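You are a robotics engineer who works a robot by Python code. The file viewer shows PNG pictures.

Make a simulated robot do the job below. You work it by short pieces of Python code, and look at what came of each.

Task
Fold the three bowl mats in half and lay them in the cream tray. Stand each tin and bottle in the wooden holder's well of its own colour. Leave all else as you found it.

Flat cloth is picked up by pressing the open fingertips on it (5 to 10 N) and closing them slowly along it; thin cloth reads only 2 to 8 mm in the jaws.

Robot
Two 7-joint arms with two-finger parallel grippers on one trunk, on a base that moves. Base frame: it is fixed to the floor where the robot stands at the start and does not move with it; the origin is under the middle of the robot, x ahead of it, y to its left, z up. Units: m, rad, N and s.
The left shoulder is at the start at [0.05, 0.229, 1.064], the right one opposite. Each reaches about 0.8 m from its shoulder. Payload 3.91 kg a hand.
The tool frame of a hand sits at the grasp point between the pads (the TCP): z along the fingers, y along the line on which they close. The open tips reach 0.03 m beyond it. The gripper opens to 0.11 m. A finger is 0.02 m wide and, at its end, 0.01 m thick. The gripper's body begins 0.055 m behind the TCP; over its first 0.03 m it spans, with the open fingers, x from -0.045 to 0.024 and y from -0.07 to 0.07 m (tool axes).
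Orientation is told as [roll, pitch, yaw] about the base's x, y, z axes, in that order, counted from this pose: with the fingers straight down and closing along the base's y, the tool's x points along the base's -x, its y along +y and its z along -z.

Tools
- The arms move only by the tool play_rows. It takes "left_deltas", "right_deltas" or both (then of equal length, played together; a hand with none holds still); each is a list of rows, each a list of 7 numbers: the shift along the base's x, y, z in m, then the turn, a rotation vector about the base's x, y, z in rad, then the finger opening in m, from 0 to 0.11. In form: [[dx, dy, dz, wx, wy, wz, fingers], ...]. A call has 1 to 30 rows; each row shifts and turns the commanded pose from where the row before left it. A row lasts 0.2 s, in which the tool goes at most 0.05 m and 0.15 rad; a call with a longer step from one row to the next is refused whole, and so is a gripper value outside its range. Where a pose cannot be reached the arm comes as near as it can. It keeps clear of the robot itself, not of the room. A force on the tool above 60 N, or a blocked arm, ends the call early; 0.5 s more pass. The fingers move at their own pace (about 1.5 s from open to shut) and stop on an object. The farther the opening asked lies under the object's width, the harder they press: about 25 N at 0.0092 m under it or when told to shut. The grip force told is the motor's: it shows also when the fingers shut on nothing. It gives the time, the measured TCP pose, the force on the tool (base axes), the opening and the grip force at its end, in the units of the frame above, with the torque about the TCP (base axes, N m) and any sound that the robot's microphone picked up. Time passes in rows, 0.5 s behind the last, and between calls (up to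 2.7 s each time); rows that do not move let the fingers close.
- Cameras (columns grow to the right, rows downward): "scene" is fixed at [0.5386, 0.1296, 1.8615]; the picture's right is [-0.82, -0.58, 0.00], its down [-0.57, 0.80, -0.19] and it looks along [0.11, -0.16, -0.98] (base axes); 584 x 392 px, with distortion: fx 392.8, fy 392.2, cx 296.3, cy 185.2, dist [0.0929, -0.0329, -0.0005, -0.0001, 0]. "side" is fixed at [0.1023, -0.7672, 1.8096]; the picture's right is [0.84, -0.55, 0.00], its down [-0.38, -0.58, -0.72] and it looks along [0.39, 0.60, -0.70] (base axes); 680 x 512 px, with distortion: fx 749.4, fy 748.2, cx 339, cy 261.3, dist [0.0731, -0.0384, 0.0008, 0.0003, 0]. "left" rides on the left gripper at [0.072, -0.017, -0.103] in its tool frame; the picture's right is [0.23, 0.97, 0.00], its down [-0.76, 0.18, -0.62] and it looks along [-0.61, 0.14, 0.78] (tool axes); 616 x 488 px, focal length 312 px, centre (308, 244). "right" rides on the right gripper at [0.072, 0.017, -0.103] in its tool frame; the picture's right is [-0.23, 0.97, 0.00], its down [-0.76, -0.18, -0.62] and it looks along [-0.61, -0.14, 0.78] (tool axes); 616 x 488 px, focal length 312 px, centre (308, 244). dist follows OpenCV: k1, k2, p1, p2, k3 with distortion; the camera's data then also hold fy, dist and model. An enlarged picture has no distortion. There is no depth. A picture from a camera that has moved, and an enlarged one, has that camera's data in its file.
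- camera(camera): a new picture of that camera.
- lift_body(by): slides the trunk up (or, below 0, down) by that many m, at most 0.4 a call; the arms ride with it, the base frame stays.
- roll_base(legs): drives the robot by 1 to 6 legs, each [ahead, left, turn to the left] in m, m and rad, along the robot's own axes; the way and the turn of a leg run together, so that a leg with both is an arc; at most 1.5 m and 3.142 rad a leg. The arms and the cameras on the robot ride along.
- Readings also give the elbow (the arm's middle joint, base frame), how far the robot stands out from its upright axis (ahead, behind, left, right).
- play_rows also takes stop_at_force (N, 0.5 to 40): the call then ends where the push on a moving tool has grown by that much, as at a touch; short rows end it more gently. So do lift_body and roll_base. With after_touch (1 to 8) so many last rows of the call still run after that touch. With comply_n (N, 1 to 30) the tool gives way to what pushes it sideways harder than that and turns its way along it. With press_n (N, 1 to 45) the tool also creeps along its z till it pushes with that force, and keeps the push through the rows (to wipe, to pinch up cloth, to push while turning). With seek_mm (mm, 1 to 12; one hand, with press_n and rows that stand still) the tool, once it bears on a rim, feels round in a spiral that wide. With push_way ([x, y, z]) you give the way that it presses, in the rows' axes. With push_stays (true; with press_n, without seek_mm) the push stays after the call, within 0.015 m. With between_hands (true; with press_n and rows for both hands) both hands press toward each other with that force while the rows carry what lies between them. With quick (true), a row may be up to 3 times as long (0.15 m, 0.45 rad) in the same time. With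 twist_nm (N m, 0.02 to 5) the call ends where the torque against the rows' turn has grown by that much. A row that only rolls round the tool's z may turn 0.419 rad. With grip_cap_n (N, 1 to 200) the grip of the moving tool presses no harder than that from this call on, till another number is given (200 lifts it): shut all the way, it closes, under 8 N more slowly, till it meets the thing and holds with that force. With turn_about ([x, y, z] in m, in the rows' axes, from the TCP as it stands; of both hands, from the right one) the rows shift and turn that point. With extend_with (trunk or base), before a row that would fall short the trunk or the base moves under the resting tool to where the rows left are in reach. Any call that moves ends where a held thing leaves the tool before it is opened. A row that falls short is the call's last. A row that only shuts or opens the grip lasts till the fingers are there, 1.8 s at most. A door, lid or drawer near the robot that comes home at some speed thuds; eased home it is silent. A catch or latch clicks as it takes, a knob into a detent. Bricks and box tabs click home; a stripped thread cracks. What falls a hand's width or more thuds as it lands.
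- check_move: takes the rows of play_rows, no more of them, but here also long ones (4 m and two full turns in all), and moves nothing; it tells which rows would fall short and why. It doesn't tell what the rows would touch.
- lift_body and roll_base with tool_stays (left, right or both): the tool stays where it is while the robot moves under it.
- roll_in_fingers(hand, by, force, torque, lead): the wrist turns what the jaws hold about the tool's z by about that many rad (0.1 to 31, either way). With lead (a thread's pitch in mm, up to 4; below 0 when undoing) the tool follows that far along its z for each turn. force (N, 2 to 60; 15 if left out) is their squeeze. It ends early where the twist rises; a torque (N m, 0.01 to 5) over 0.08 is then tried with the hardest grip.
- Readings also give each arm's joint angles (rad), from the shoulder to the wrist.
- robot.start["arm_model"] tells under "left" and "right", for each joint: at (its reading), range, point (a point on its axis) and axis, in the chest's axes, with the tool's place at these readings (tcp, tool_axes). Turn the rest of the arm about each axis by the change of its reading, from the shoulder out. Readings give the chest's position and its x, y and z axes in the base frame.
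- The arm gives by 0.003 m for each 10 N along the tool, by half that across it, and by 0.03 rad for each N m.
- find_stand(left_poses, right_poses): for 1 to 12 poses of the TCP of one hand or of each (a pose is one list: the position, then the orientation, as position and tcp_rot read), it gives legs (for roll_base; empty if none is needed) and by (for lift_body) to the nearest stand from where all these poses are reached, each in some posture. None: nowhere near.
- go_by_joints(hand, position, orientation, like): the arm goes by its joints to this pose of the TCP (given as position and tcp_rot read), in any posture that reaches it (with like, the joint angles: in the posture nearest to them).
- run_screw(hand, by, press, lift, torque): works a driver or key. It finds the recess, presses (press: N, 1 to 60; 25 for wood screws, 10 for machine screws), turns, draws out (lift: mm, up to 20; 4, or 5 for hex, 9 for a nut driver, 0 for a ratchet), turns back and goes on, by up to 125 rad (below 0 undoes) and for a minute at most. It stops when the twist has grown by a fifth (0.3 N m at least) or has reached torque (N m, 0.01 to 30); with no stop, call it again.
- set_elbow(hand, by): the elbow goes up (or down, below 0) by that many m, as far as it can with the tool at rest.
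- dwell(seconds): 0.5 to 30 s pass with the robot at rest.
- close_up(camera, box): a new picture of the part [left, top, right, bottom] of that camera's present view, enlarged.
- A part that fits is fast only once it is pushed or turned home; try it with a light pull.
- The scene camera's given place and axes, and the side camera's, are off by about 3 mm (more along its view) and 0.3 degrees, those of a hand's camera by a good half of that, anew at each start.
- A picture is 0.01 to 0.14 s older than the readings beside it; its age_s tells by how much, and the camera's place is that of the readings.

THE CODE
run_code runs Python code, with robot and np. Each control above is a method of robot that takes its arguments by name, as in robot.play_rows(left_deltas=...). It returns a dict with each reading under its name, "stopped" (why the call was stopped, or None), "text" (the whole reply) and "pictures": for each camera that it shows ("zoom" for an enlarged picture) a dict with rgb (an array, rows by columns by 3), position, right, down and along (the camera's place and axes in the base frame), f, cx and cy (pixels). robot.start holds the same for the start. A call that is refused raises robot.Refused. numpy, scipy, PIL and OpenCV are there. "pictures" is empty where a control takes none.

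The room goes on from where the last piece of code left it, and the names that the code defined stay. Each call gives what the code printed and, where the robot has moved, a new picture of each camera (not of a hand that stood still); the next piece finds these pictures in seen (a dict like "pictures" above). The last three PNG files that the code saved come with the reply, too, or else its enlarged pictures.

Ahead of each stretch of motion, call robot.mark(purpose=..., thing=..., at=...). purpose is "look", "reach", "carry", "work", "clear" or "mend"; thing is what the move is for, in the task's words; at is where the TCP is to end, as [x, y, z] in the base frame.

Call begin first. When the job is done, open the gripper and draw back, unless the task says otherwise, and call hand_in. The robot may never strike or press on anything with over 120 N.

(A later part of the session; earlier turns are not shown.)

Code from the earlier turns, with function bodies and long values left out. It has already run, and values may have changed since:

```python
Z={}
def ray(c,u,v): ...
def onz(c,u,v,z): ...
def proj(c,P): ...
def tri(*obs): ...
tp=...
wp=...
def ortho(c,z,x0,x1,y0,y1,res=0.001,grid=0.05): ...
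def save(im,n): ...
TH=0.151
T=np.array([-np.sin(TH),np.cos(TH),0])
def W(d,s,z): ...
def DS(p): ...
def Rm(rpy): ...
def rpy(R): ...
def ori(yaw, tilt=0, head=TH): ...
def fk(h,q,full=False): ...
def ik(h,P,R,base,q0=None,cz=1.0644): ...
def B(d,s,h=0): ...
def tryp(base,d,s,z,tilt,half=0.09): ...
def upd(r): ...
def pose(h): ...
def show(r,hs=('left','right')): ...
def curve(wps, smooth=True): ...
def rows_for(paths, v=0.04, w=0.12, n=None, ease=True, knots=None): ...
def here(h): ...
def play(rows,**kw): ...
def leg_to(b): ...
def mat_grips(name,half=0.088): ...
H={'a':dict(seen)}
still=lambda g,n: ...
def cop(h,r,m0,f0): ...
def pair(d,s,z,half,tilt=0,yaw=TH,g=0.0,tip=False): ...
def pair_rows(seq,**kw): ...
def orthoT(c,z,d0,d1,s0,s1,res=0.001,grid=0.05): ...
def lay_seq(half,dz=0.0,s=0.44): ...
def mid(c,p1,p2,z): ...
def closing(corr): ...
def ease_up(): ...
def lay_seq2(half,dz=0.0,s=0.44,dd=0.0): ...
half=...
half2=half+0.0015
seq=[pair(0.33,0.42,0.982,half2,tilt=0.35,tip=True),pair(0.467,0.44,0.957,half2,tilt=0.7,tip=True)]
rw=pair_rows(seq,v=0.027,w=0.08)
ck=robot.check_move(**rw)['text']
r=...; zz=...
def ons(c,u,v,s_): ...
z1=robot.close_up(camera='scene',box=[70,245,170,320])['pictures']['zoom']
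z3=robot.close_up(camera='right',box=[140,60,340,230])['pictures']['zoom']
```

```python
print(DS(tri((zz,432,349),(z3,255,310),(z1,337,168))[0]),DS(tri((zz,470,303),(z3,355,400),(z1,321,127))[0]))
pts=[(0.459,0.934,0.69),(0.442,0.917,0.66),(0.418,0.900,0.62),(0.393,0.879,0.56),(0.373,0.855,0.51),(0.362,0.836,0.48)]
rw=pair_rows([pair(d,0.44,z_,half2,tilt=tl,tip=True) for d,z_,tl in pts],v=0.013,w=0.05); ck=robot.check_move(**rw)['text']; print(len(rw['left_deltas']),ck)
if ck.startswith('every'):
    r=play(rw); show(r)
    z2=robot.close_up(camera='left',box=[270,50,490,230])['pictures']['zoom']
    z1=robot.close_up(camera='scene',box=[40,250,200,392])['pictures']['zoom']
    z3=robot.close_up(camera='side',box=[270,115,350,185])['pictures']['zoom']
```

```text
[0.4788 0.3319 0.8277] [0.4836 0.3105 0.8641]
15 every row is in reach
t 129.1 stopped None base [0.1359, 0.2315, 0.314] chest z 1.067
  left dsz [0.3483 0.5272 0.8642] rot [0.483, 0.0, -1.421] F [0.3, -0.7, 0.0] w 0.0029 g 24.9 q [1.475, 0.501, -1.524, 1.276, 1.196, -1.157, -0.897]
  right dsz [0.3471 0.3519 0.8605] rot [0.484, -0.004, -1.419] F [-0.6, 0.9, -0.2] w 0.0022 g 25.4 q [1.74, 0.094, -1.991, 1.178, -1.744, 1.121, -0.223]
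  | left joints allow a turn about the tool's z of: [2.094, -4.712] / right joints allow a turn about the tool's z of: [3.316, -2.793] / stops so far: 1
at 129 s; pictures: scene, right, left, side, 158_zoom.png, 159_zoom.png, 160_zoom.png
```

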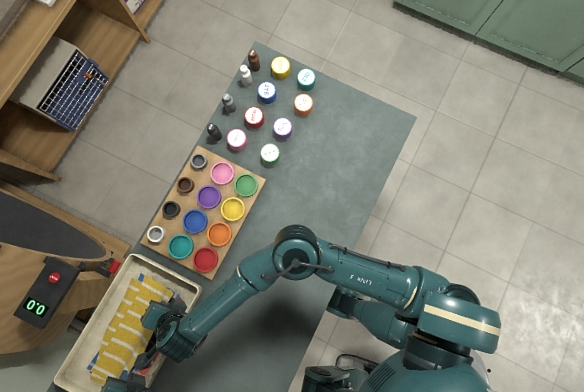

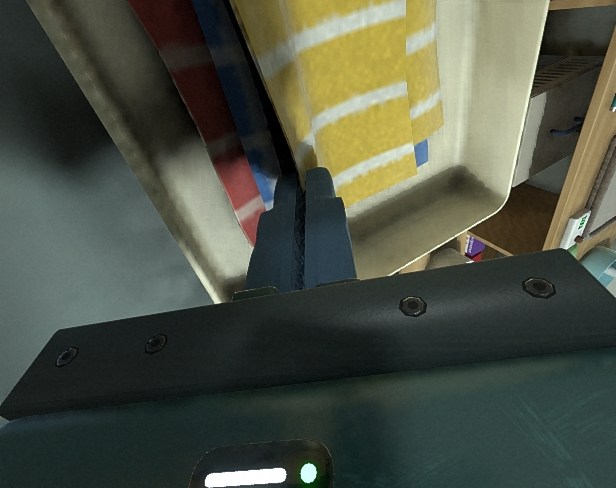

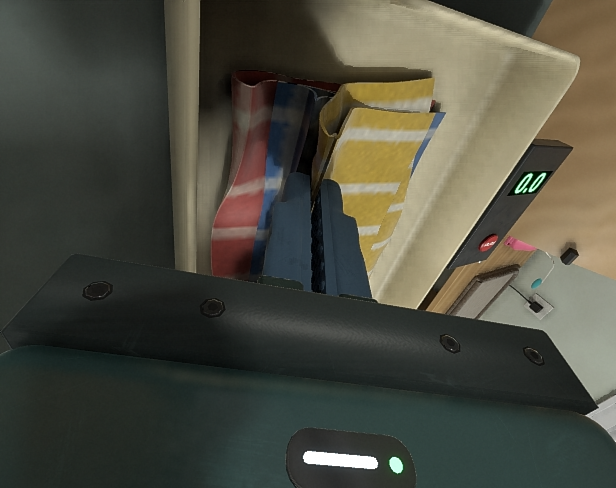

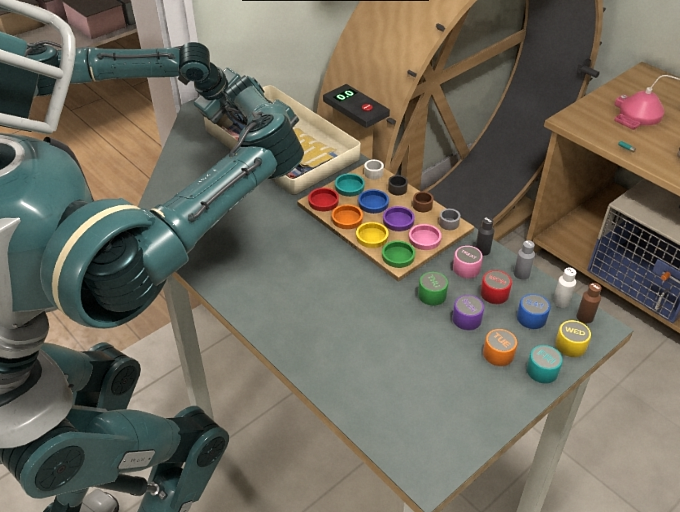

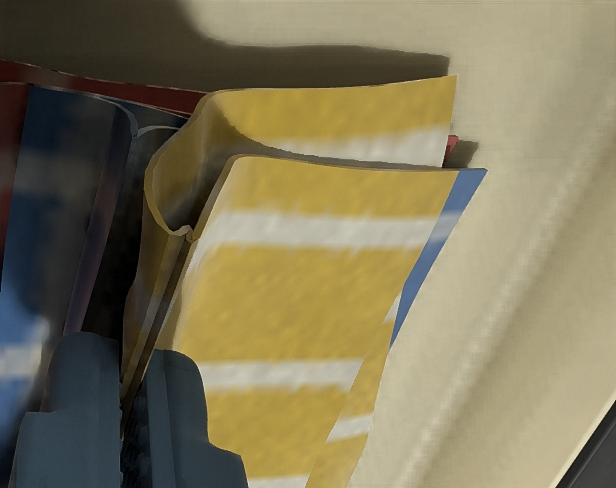

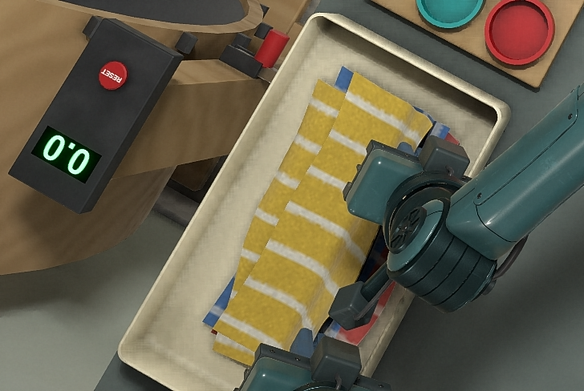

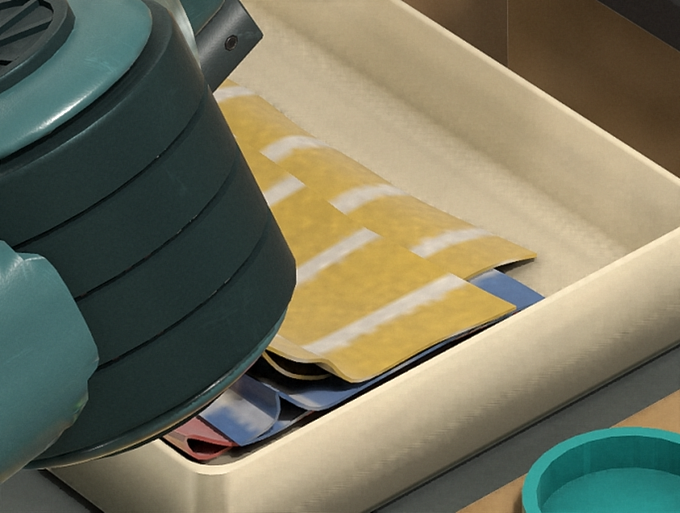

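```python
H['t']=dict(seen)
save(orthoT(z1,0.812,0.28,0.53,0.26,0.62,0.0004),'o1.png')
print('right top',DS(tri((z3,515,310),(seen['right'],417,174))[0]),'right bottom',DS(tri((z3,535,256),(seen['right'],443,129))[0]))
print('left top',DS(onz(z2,459,169,0.82)),'left bottom',DS(onz(z2,457,75,0.815)))
```

```text
right top [0.4539 0.3121 0.8086] right bottom [0.481  0.3332 0.8043]
left top [0.4457 0.5655 0.82  ] left bottom [0.4389 0.5817 0.815 ]
at 129 s; pictures: o1.png
```

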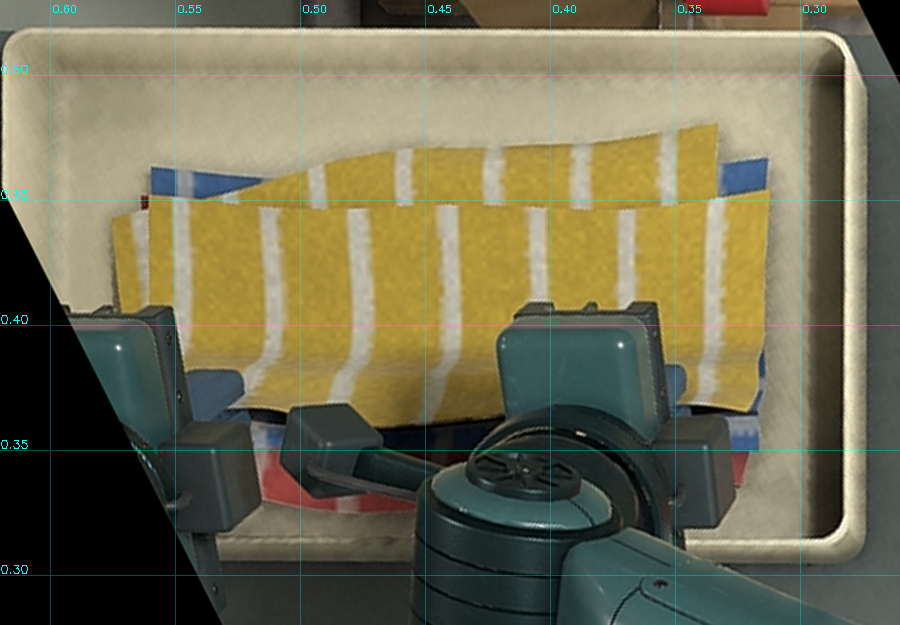

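```python
robot.mark(purpose='mend',thing='yellow bowl mat',at=list(W(0.44,0.362,0.937)))
pts=[(0.375,0.858,0.51,0.44),(0.398,0.882,0.57,0.44),(0.427,0.904,0.63,0.442),(0.457,0.915,0.68,0.452)]
rw=pair_rows([pair(d,s_,z_,half2,tilt=tl,tip=True) for d,z_,tl,s_ in pts],v=0.013,w=0.05); ck=robot.check_move(**rw)['text']; print(len(rw['left_deltas']),ck)
if ck.startswith('every'):
    r=play(rw); show(r)
    z2=robot.close_up(camera='left',box=[150,0,400,230])['pictures']['zoom']
    z1=robot.close_up(camera='scene',box=[70,245,180,330])['pictures']['zoom']
    z3=robot.close_up(camera='side',box=[265,85,370,180])['pictures']['zoom']
```

```text
12 every row is in reach
t 131.8 stopped None base [0.1359, 0.2315, 0.314] chest z 1.067
  left dsz [0.4377 0.5397 0.94  ] rot [0.679, -0.002, -1.422] F [0.3, -0.8, 0.0] w 0.0029 g 25.2 q [1.548, 0.309, -1.426, 0.852, 1.197, -1.03, -1.136]
  right dsz [0.4386 0.3641 0.9369] rot [0.674, 0.004, -1.419] F [-0.8, 1.1, -0.1] w 0.0022 g 24.9 q [1.74, -0.065, -1.944, 0.714, -1.751, 1.065, -0.497]
  | left joints allow a turn about the tool's z of: [1.92, -4.363] / right joints allow a turn about the tool's z of: [3.491, -2.443] / stops so far: 1
at 132 s; pictures: scene, right, left, side, 164_zoom.png, 165_zoom.png, 166_zoom.png
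```

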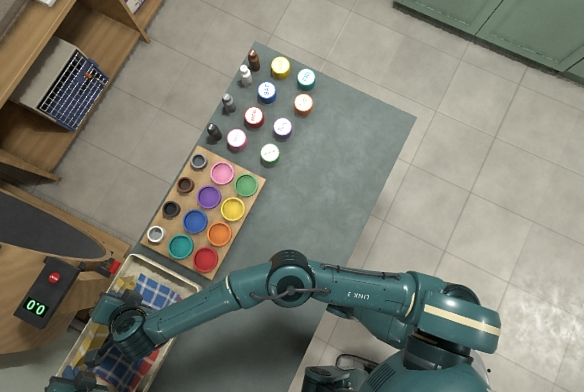

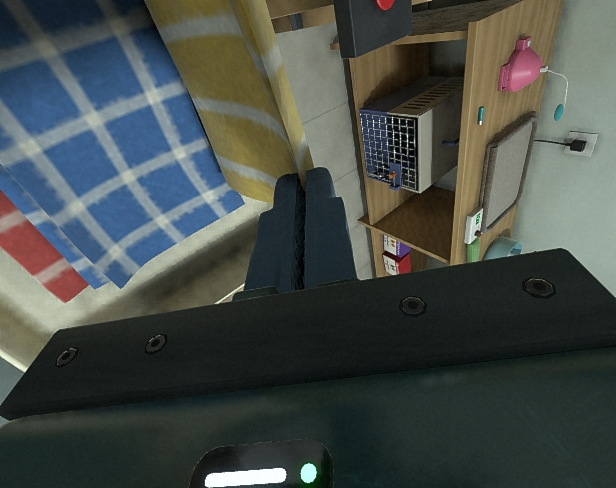

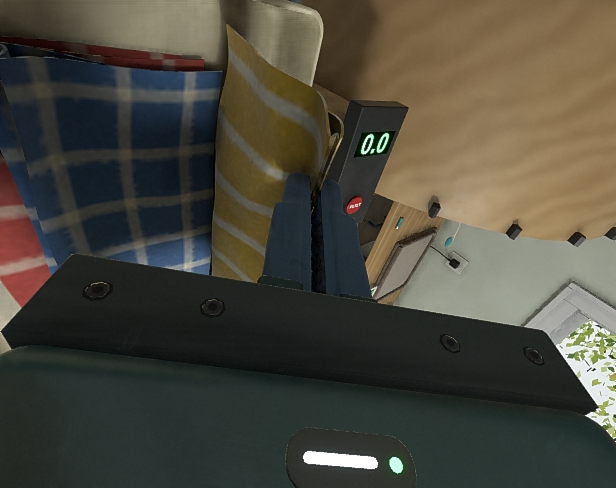

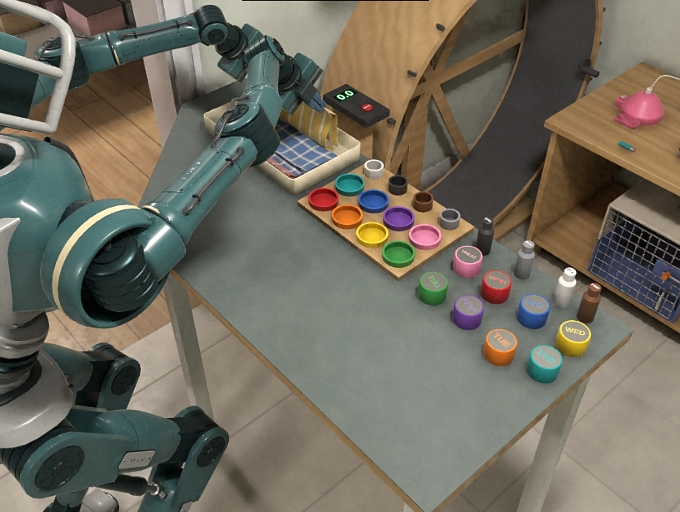

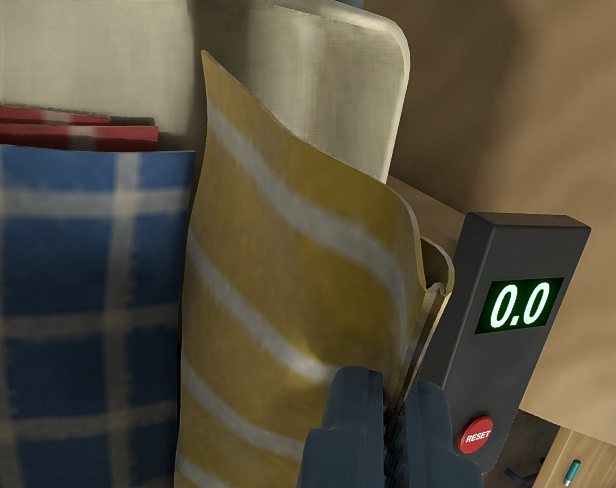

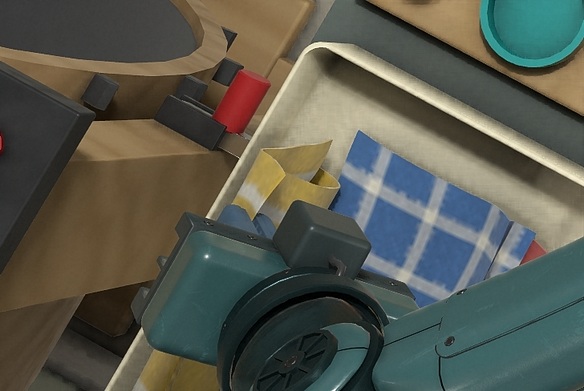

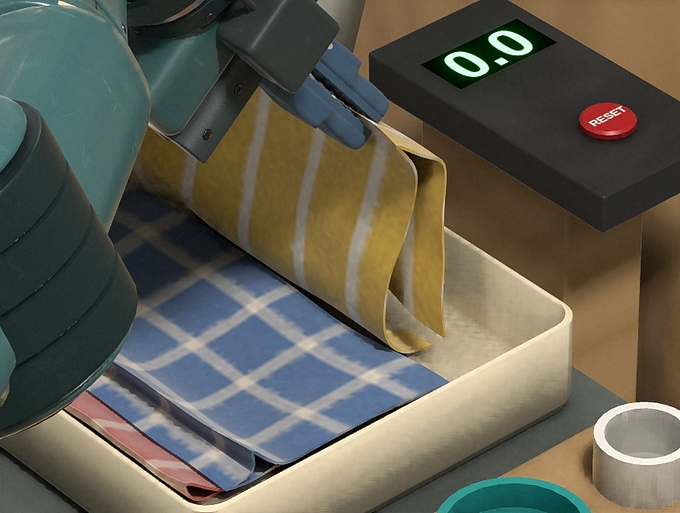

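```python
p,e=tri((z3,445,337),(z1,332,139)); print('top',DS(p),e)
p,e=tri((z3,430,345),(z1,321,167)); print('bottom',DS(p),e)
for zt in(0.81,0.82,0.83): print(DS(onz(z2,202,51,zt)))
z4=robot.close_up(camera='scene',box=[40,300,150,392])['pictures']['zoom']
```

```text
top [0.4734 0.3224 0.8214] 0.000508315599132547
bottom [0.4784 0.3406 0.8047] 0.001602257994204307
[0.4638 0.5888 0.81  ]
[0.4585 0.59   0.82  ]
[0.4532 0.5912 0.83  ]
at 133 s; pictures: 168_zoom.png
```

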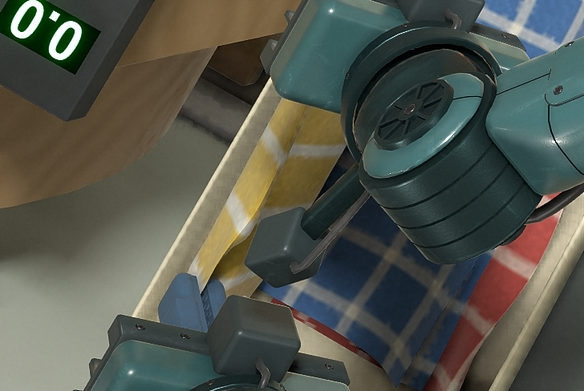

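```python
pts=[(0.460,0.899,0.68,0.456),(0.453,0.889,0.67,0.456),(0.436,0.876,0.64,0.454),(0.414,0.859,0.60,0.452),(0.397,0.844,0.58,0.45),(0.386,0.835,0.57,0.449)]
rw=pair_rows([pair(d,s_,z_,half2,tilt=tl,tip=True) for d,z_,tl,s_ in pts],v=0.011,w=0.05); ck=robot.check_move(**rw)['text']; print(len(rw['left_deltas']),ck)
if ck.startswith('every'):
    r=play(rw); show(r)
    z2=robot.close_up(camera='left',box=[270,50,490,230])['pictures']['zoom']
    z1=robot.close_up(camera='scene',box=[40,250,200,392])['pictures']['zoom']
    z3=robot.close_up(camera='side',box=[270,115,350,185])['pictures']['zoom']
    save(z2['rgb'],'a.png'); save(z3['rgb'],'b.png'); save(orthoT(z1,0.812,0.28,0.53,0.26,0.62,0.0004),'o1.png')
```

```text
13 every row is in reach
t 135.6 stopped None base [0.136, 0.2315, 0.312] chest z 1.0677
  left dsz [0.3695 0.5365 0.8619] rot [0.571, 0.003, -1.415] F [0.6, -0.4, 0.0] w 0.0029 g 25.5 q [1.445, 0.492, -1.506, 1.225, 1.122, -1.07, -0.906]
  right dsz [0.3701 0.3613 0.8582] rot [0.571, -0.005, -1.419] F [-0.6, 0.8, 0.1] w 0.0022 g 25.1 q [1.709, 0.044, -2.007, 1.087, -1.824, 1.079, -0.213]
  | left joints allow a turn about the tool's z of: [2.094, -4.887] / right joints allow a turn about the tool's z of: [3.316, -2.793] / stops so far: 1
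at 136 s; pictures: scene, right, left, side, a.png, b.png, o1.png
```

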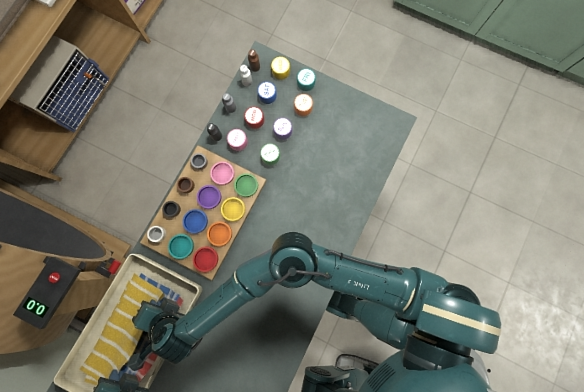

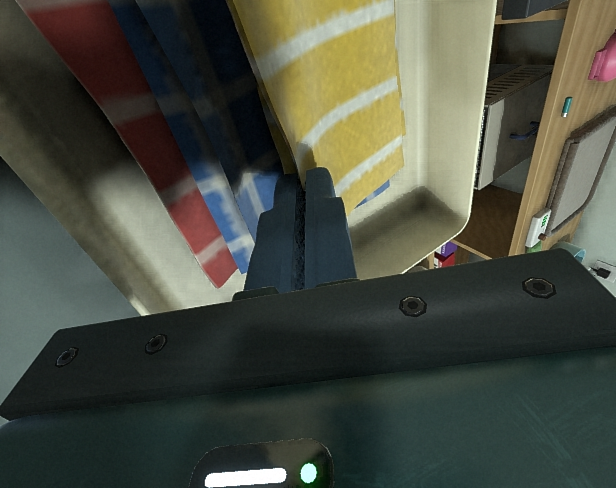

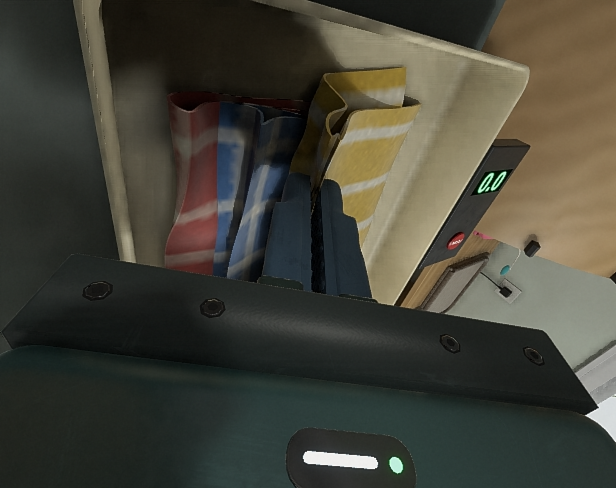

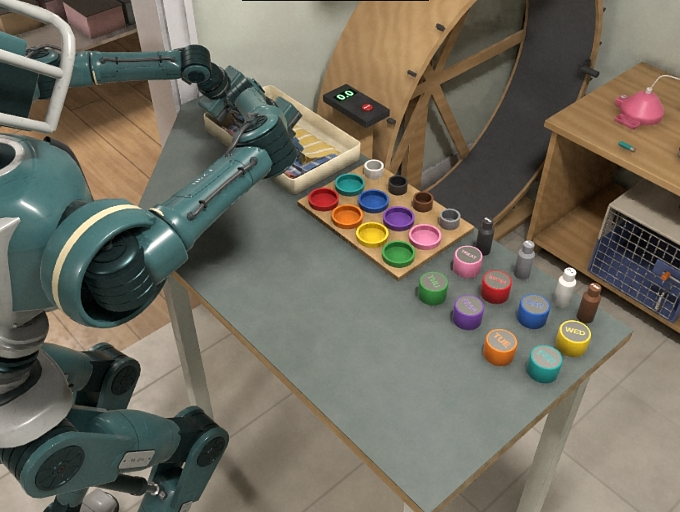

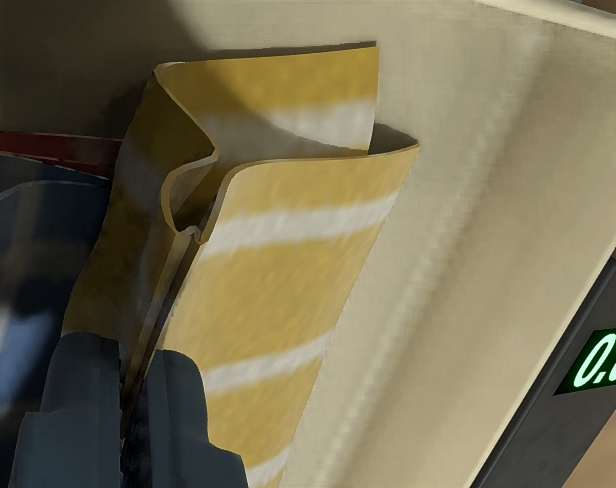

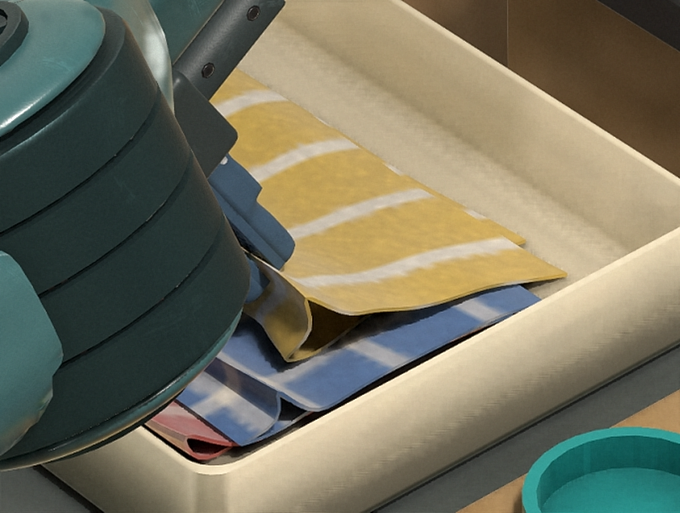

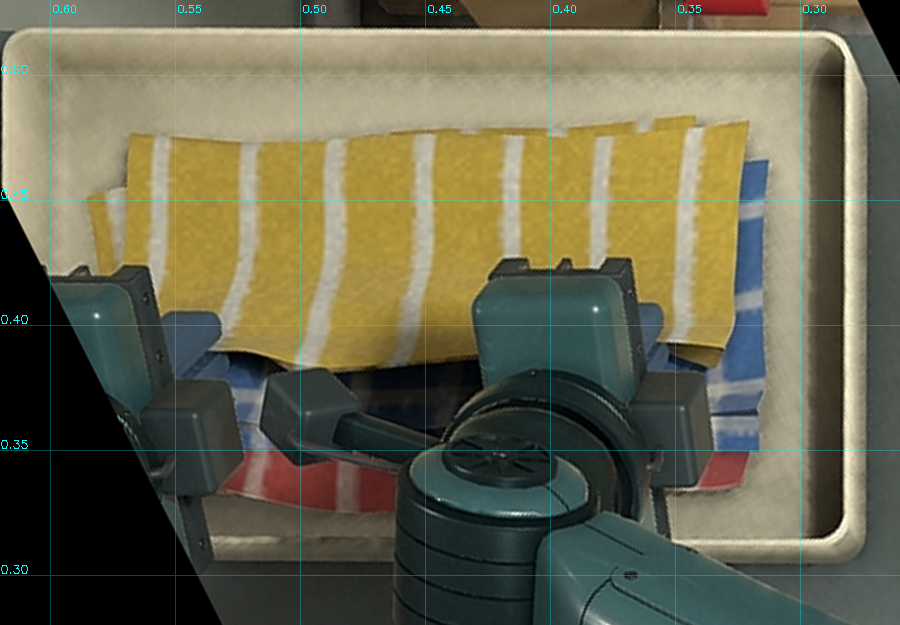

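```python
yw=0.125
dc=0.385-half2*np.sin(yw); sc=0.449-half2+0.003+half2*np.cos(yw)
rw=pair_rows([pair(dc,sc,0.834,half2,tilt=0.56,yaw=TH+yw,tip=True)],n=6)
r=play(rw); show(r)
z2=robot.close_up(camera='left',box=[270,50,490,230])['pictures']['zoom']
z1=robot.close_up(camera='scene',box=[40,250,200,392])['pictures']['zoom']
z3=robot.close_up(camera='side',box=[270,115,350,185])['pictures']['zoom']
save(z2['rgb'],'a.png'); save(z3['rgb'],'b.png'); save(orthoT(z1,0.812,0.28,0.53,0.26,0.62,0.0004),'o1.png')
```

```text
t 137.2 stopped None base [0.1359, 0.2315, 0.314] chest z 1.067
  left dsz [0.3476 0.5369 0.8603] rot [0.557, 0.002, -1.302] F [0.8, -0.7, 0.1] w 0.0029 g 24.8 q [1.466, 0.531, -1.55, 1.342, 1.073, -1.134, -0.7]
  right dsz [0.3693 0.3628 0.8579] rot [0.56, 0.002, -1.3] F [-0.7, 0.6, -0.1] w 0.0022 g 25.3 q [1.709, 0.084, -1.991, 1.126, -1.813, 1.021, -0.326]
  | left joints allow a turn about the tool's z of: [2.443, -4.712] / right joints allow a turn about the tool's z of: [3.491, -2.618] / stops so far: 1
at 137 s; pictures: scene, right, left, side, a.png, b.png, o1.png
```

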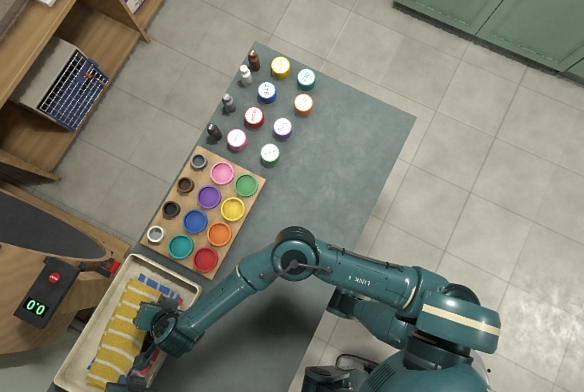

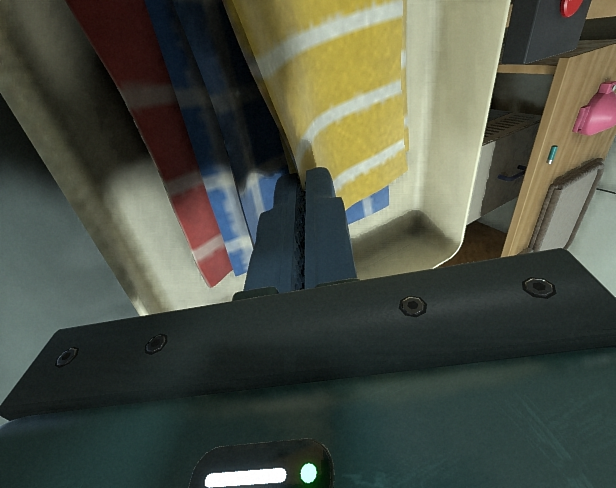

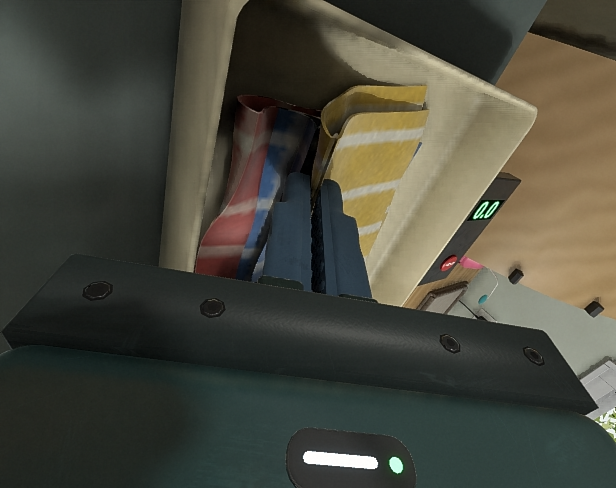

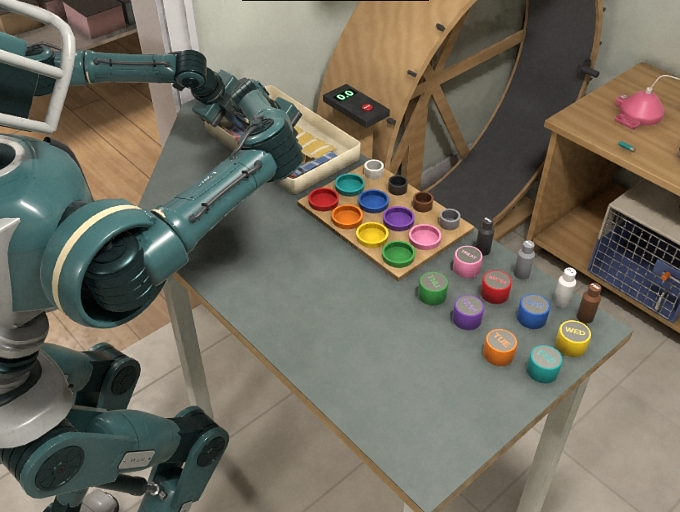

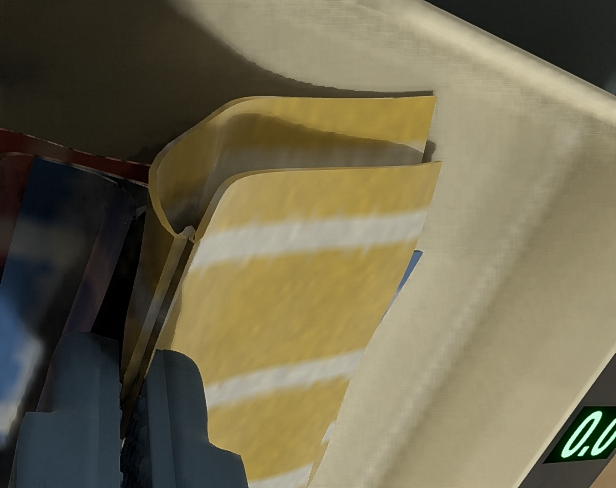

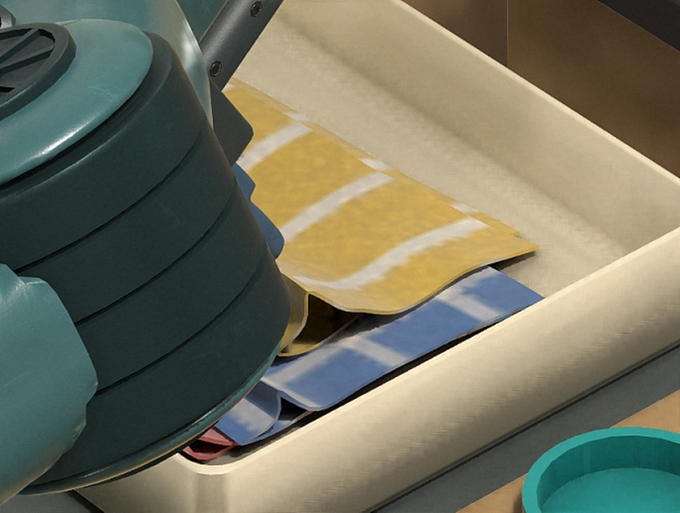

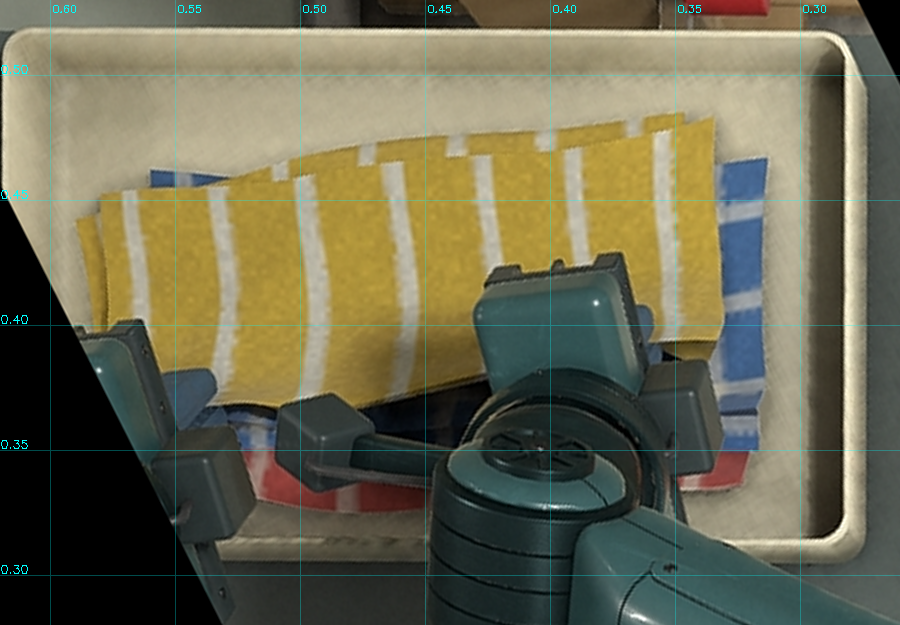

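```python
robot.mark(purpose='clear',thing='yellow bowl mat',at=list(W(0.25,0.33,0.95)))
r=play({'left_deltas':[[0,0,0.002,0,0,0,0.016]]+still(0.016,1),'right_deltas':[[0,0,0.002,0,0,0,0.016]]+still(0.016,1)})
rw=pair_rows([pair(dc-0.022,sc-0.003,0.856,half2,tilt=0.54,yaw=TH+yw,tip=True,g=0.016),pair(dc-0.045,sc-0.006,0.884,half2,tilt=0.48,yaw=TH+yw,tip=True,g=0.02),pair(0.26,0.43,0.935,half2+0.005,tilt=0.25,yaw=TH+yw,tip=True,g=0.04)],v=0.018,w=0.06)
r=play(rw); show(r)
z1=robot.close_up(camera='scene',box=[40,250,200,392])['pictures']['zoom']
z2=robot.close_up(camera='left',box=[340,0,600,200])['pictures']['zoom']
z3=robot.close_up(camera='right',box=[340,0,600,160])['pictures']['zoom']
save(z2['rgb'],'a.png'); save(z3['rgb'],'b.png'); save(orthoT(z1,0.812,0.28,0.53,0.26,0.62,0.0004),'o1.png')
```

```text
t 140.4 stopped None base [0.1359, 0.2315, 0.314] chest z 1.0681
  left dsz [0.2416 0.5211 0.966 ] rot [0.253, -0.004, -1.304] F [0.3, 0.1, -0.1] w 0.0389 g 0.1 q [1.662, 0.635, -1.442, 1.597, 1.45, -1.595, -0.665]
  right dsz [0.2645 0.3367 0.9632] rot [0.251, 0.002, -1.297] F [-0.1, 0.0, -0.2] w 0.0386 g 0.2 q [1.932, 0.239, -1.827, 1.424, -1.433, 1.367, -0.374]
  | left joints allow a turn about the tool's z of: [2.269, -3.665] / right joints allow a turn about the tool's z of: [3.665, -2.618] / stops so far: 1
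at 140 s; pictures: scene, right, left, side, a.png, b.png, o1.png
```

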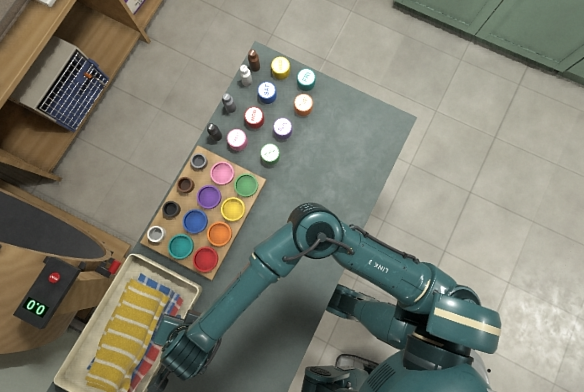

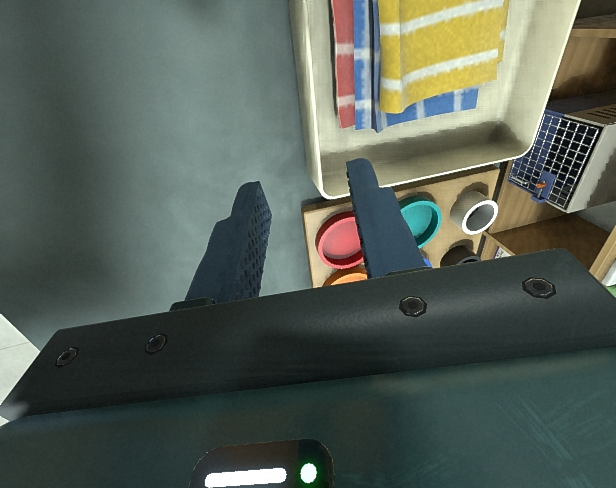

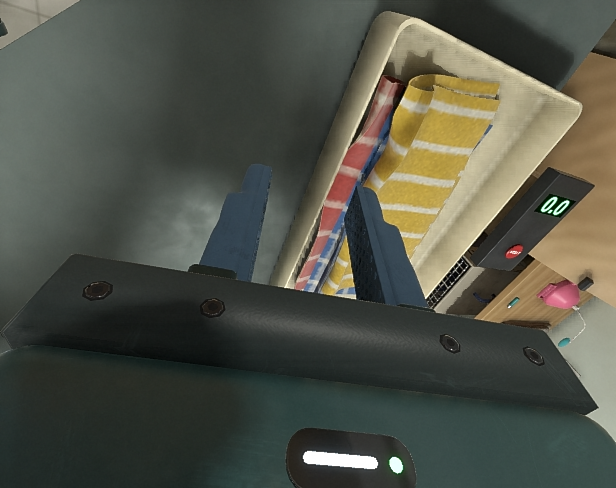

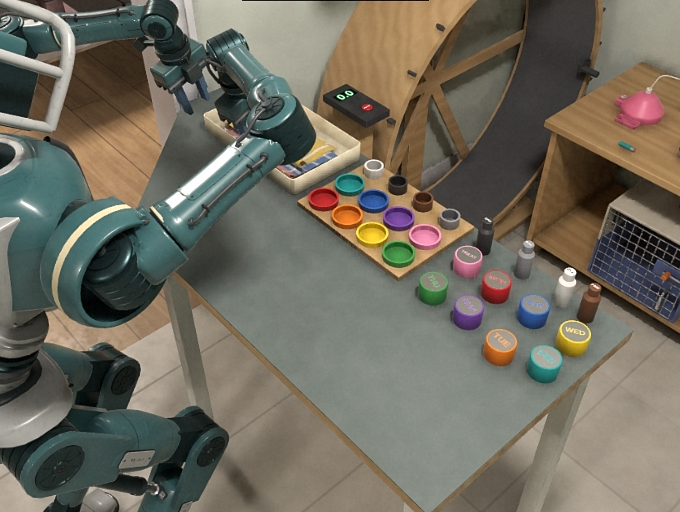

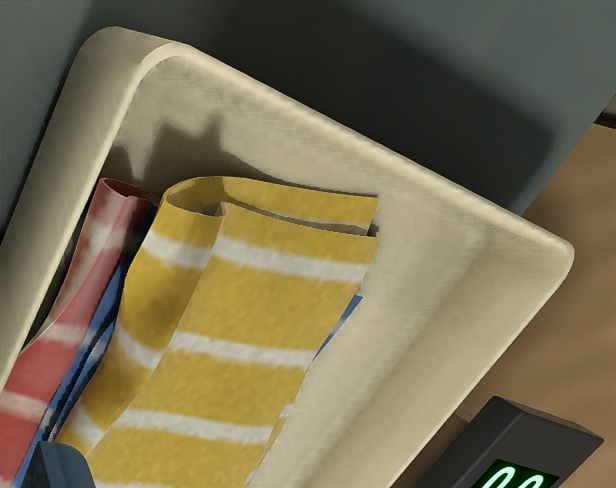

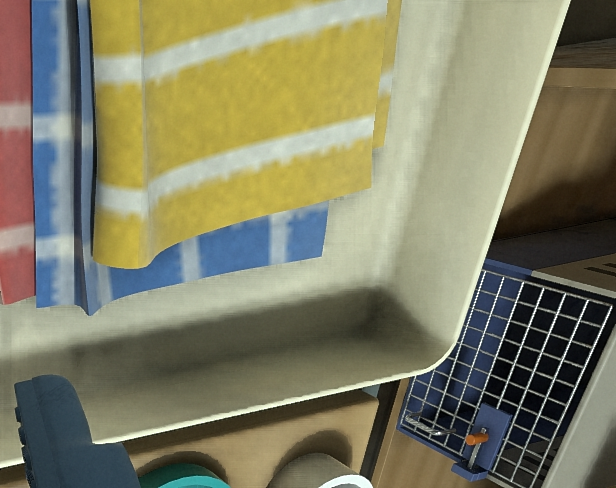

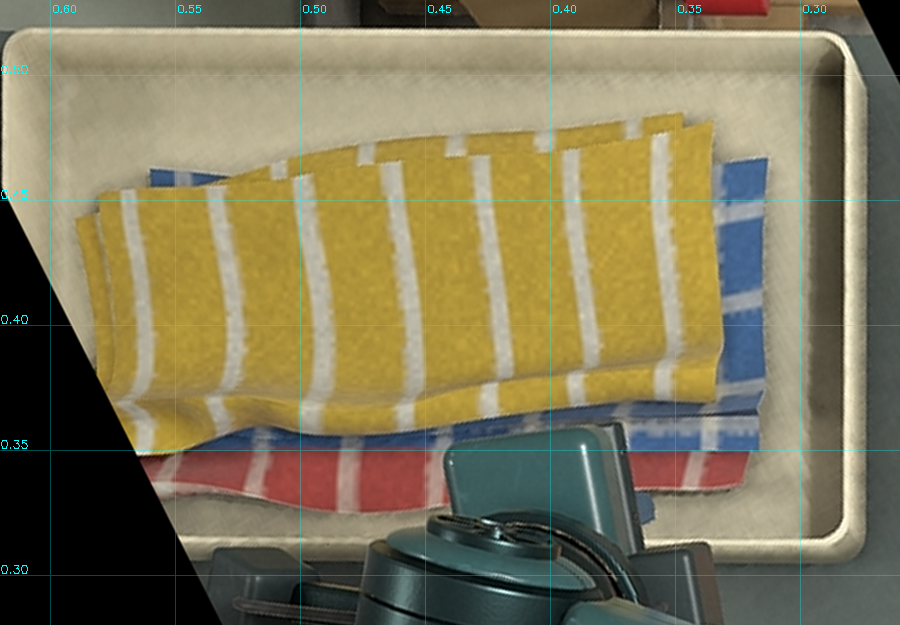

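```python
H['u']=dict(seen)
def from_ortho(u,v,z,d1=0.53,s1=0.62,res=0.0004): return W(d1-v*res,s1-u*res,z)
sc=H['u']['scene']
def tri_o(ou,ov,cam,u,v):
    P=from_ortho(ou,ov,0.812); uv=proj(z1,P)[0]; p,e=tri((z1,*uv),(cam,u,v)); return DS(p),e
print('crest at stripe 1 (left)',tri_o(147,402,z2,214,247))
print('crest at stripe 2',tri_o(236,399,z2,175,341))
print('fold edge at stripe 1',tri_o(146,452,z2,131,250))
print('crest right',tri_o(672,362,z3,150,195))
print('crest right2',tri_o(590,371,z3,146,70))
print('blue ripple right end',tri_o(758,410,z3,90,316))
print('red fold right end',tri_o(742,484,z3,5,303))
z5=robot.close_up(camera='side',box=[270,115,350,185])['pictures']['zoom']
```

```text
crest at stripe 1 (left) (array([0.3703, 0.5606, 0.8234]), np.float64(0.005177394993332943))
crest at stripe 2 (array([0.3731, 0.5263, 0.824 ]), np.float64(0.007128193282539024))
fold edge at stripe 1 (array([0.3452, 0.555 , 0.825 ]), np.float64(0.0014488744296283897))
crest right (array([0.3862, 0.352 , 0.8101]), np.float64(0.0006177450079773484))
crest right2 (array([0.3851, 0.3874, 0.8028]), np.float64(0.0014953890803083277))
blue ripple right end (array([0.3647, 0.3161, 0.8138]), np.float64(0.0009230405922414341))
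red fold right end (array([0.3359, 0.324 , 0.8055]), np.float64(0.0018382631645201767))
at 140 s; pictures: 186_zoom.png
```

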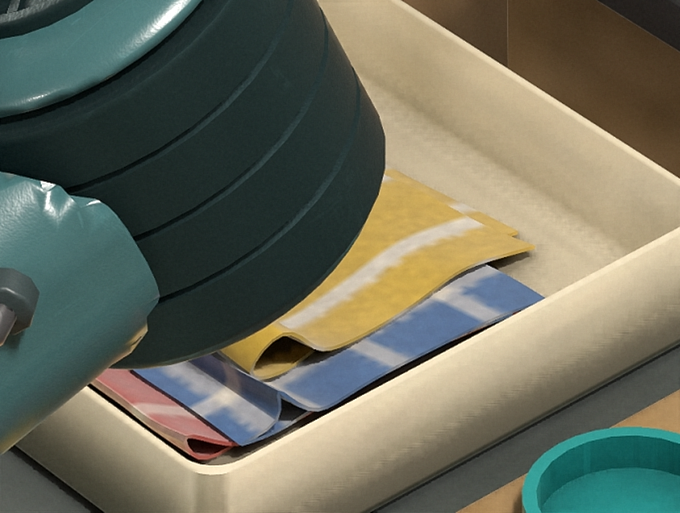

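```python
from scipy.ndimage import map_coordinates, gaussian_filter
from scipy.optimize import minimize
TIN={k:tri((Z['sc_tins'],*a),(Z['side_tins'],*b))[0] for k,(a,b) in tp.items()}
WEL={k:tri((Z['sc_hold'],*a),(Z['side_hold'],*b))[0] for k,(a,b) in wp.items()}
for k in TIN: print(k,DS(TIN[k]),DS(WEL[k]))
save(orthoT(H['r']['left'],0.832,0.28,0.52,-0.06,0.28,0.0003,grid=0.02),'o1.png')
save(orthoT(H['e']['left'],0.842,0.26,0.52,-0.26,0.06,0.0003,grid=0.02),'o2.png')
save(orthoT(H['f']['right'],0.830,0.28,0.52,-0.06,0.28,0.0003,grid=0.02),'o3.png')
```

```text
yellow [ 0.4063 -0.3553  0.834 ] [0.3341 0.0631 0.8248]
teal [ 0.3256 -0.3565  0.8343] [0.4082 0.2095 0.8233]
blue [ 0.4075 -0.2723  0.8317] [0.406  0.1354 0.8262]
orange [ 0.2991 -0.285   0.8347] [0.3335 0.1359 0.8253]
red [ 0.4044 -0.1903  0.8351] [0.3339 0.209  0.825 ]
purple [ 0.3184 -0.1974  0.8367] [0.4061 0.0626 0.8264]
pink [ 0.4158 -0.1121  0.8343] [ 0.4064 -0.0099  0.8269]
green [ 0.3163 -0.1158  0.8337] [ 0.3341 -0.0101  0.8249]
brown [ 0.4789 -0.3341  0.8768] [0.4768 0.0623 0.8345]
white [ 0.4785 -0.2834  0.8784] [0.4771 0.209  0.8347]
grey [ 0.4817 -0.1921  0.878 ] [ 0.4769 -0.0098  0.8343]
black [ 0.4776 -0.1002  0.8772] [0.4763 0.135  0.8353]
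at 140 s; pictures: o1.png, o2.png, o3.png
```

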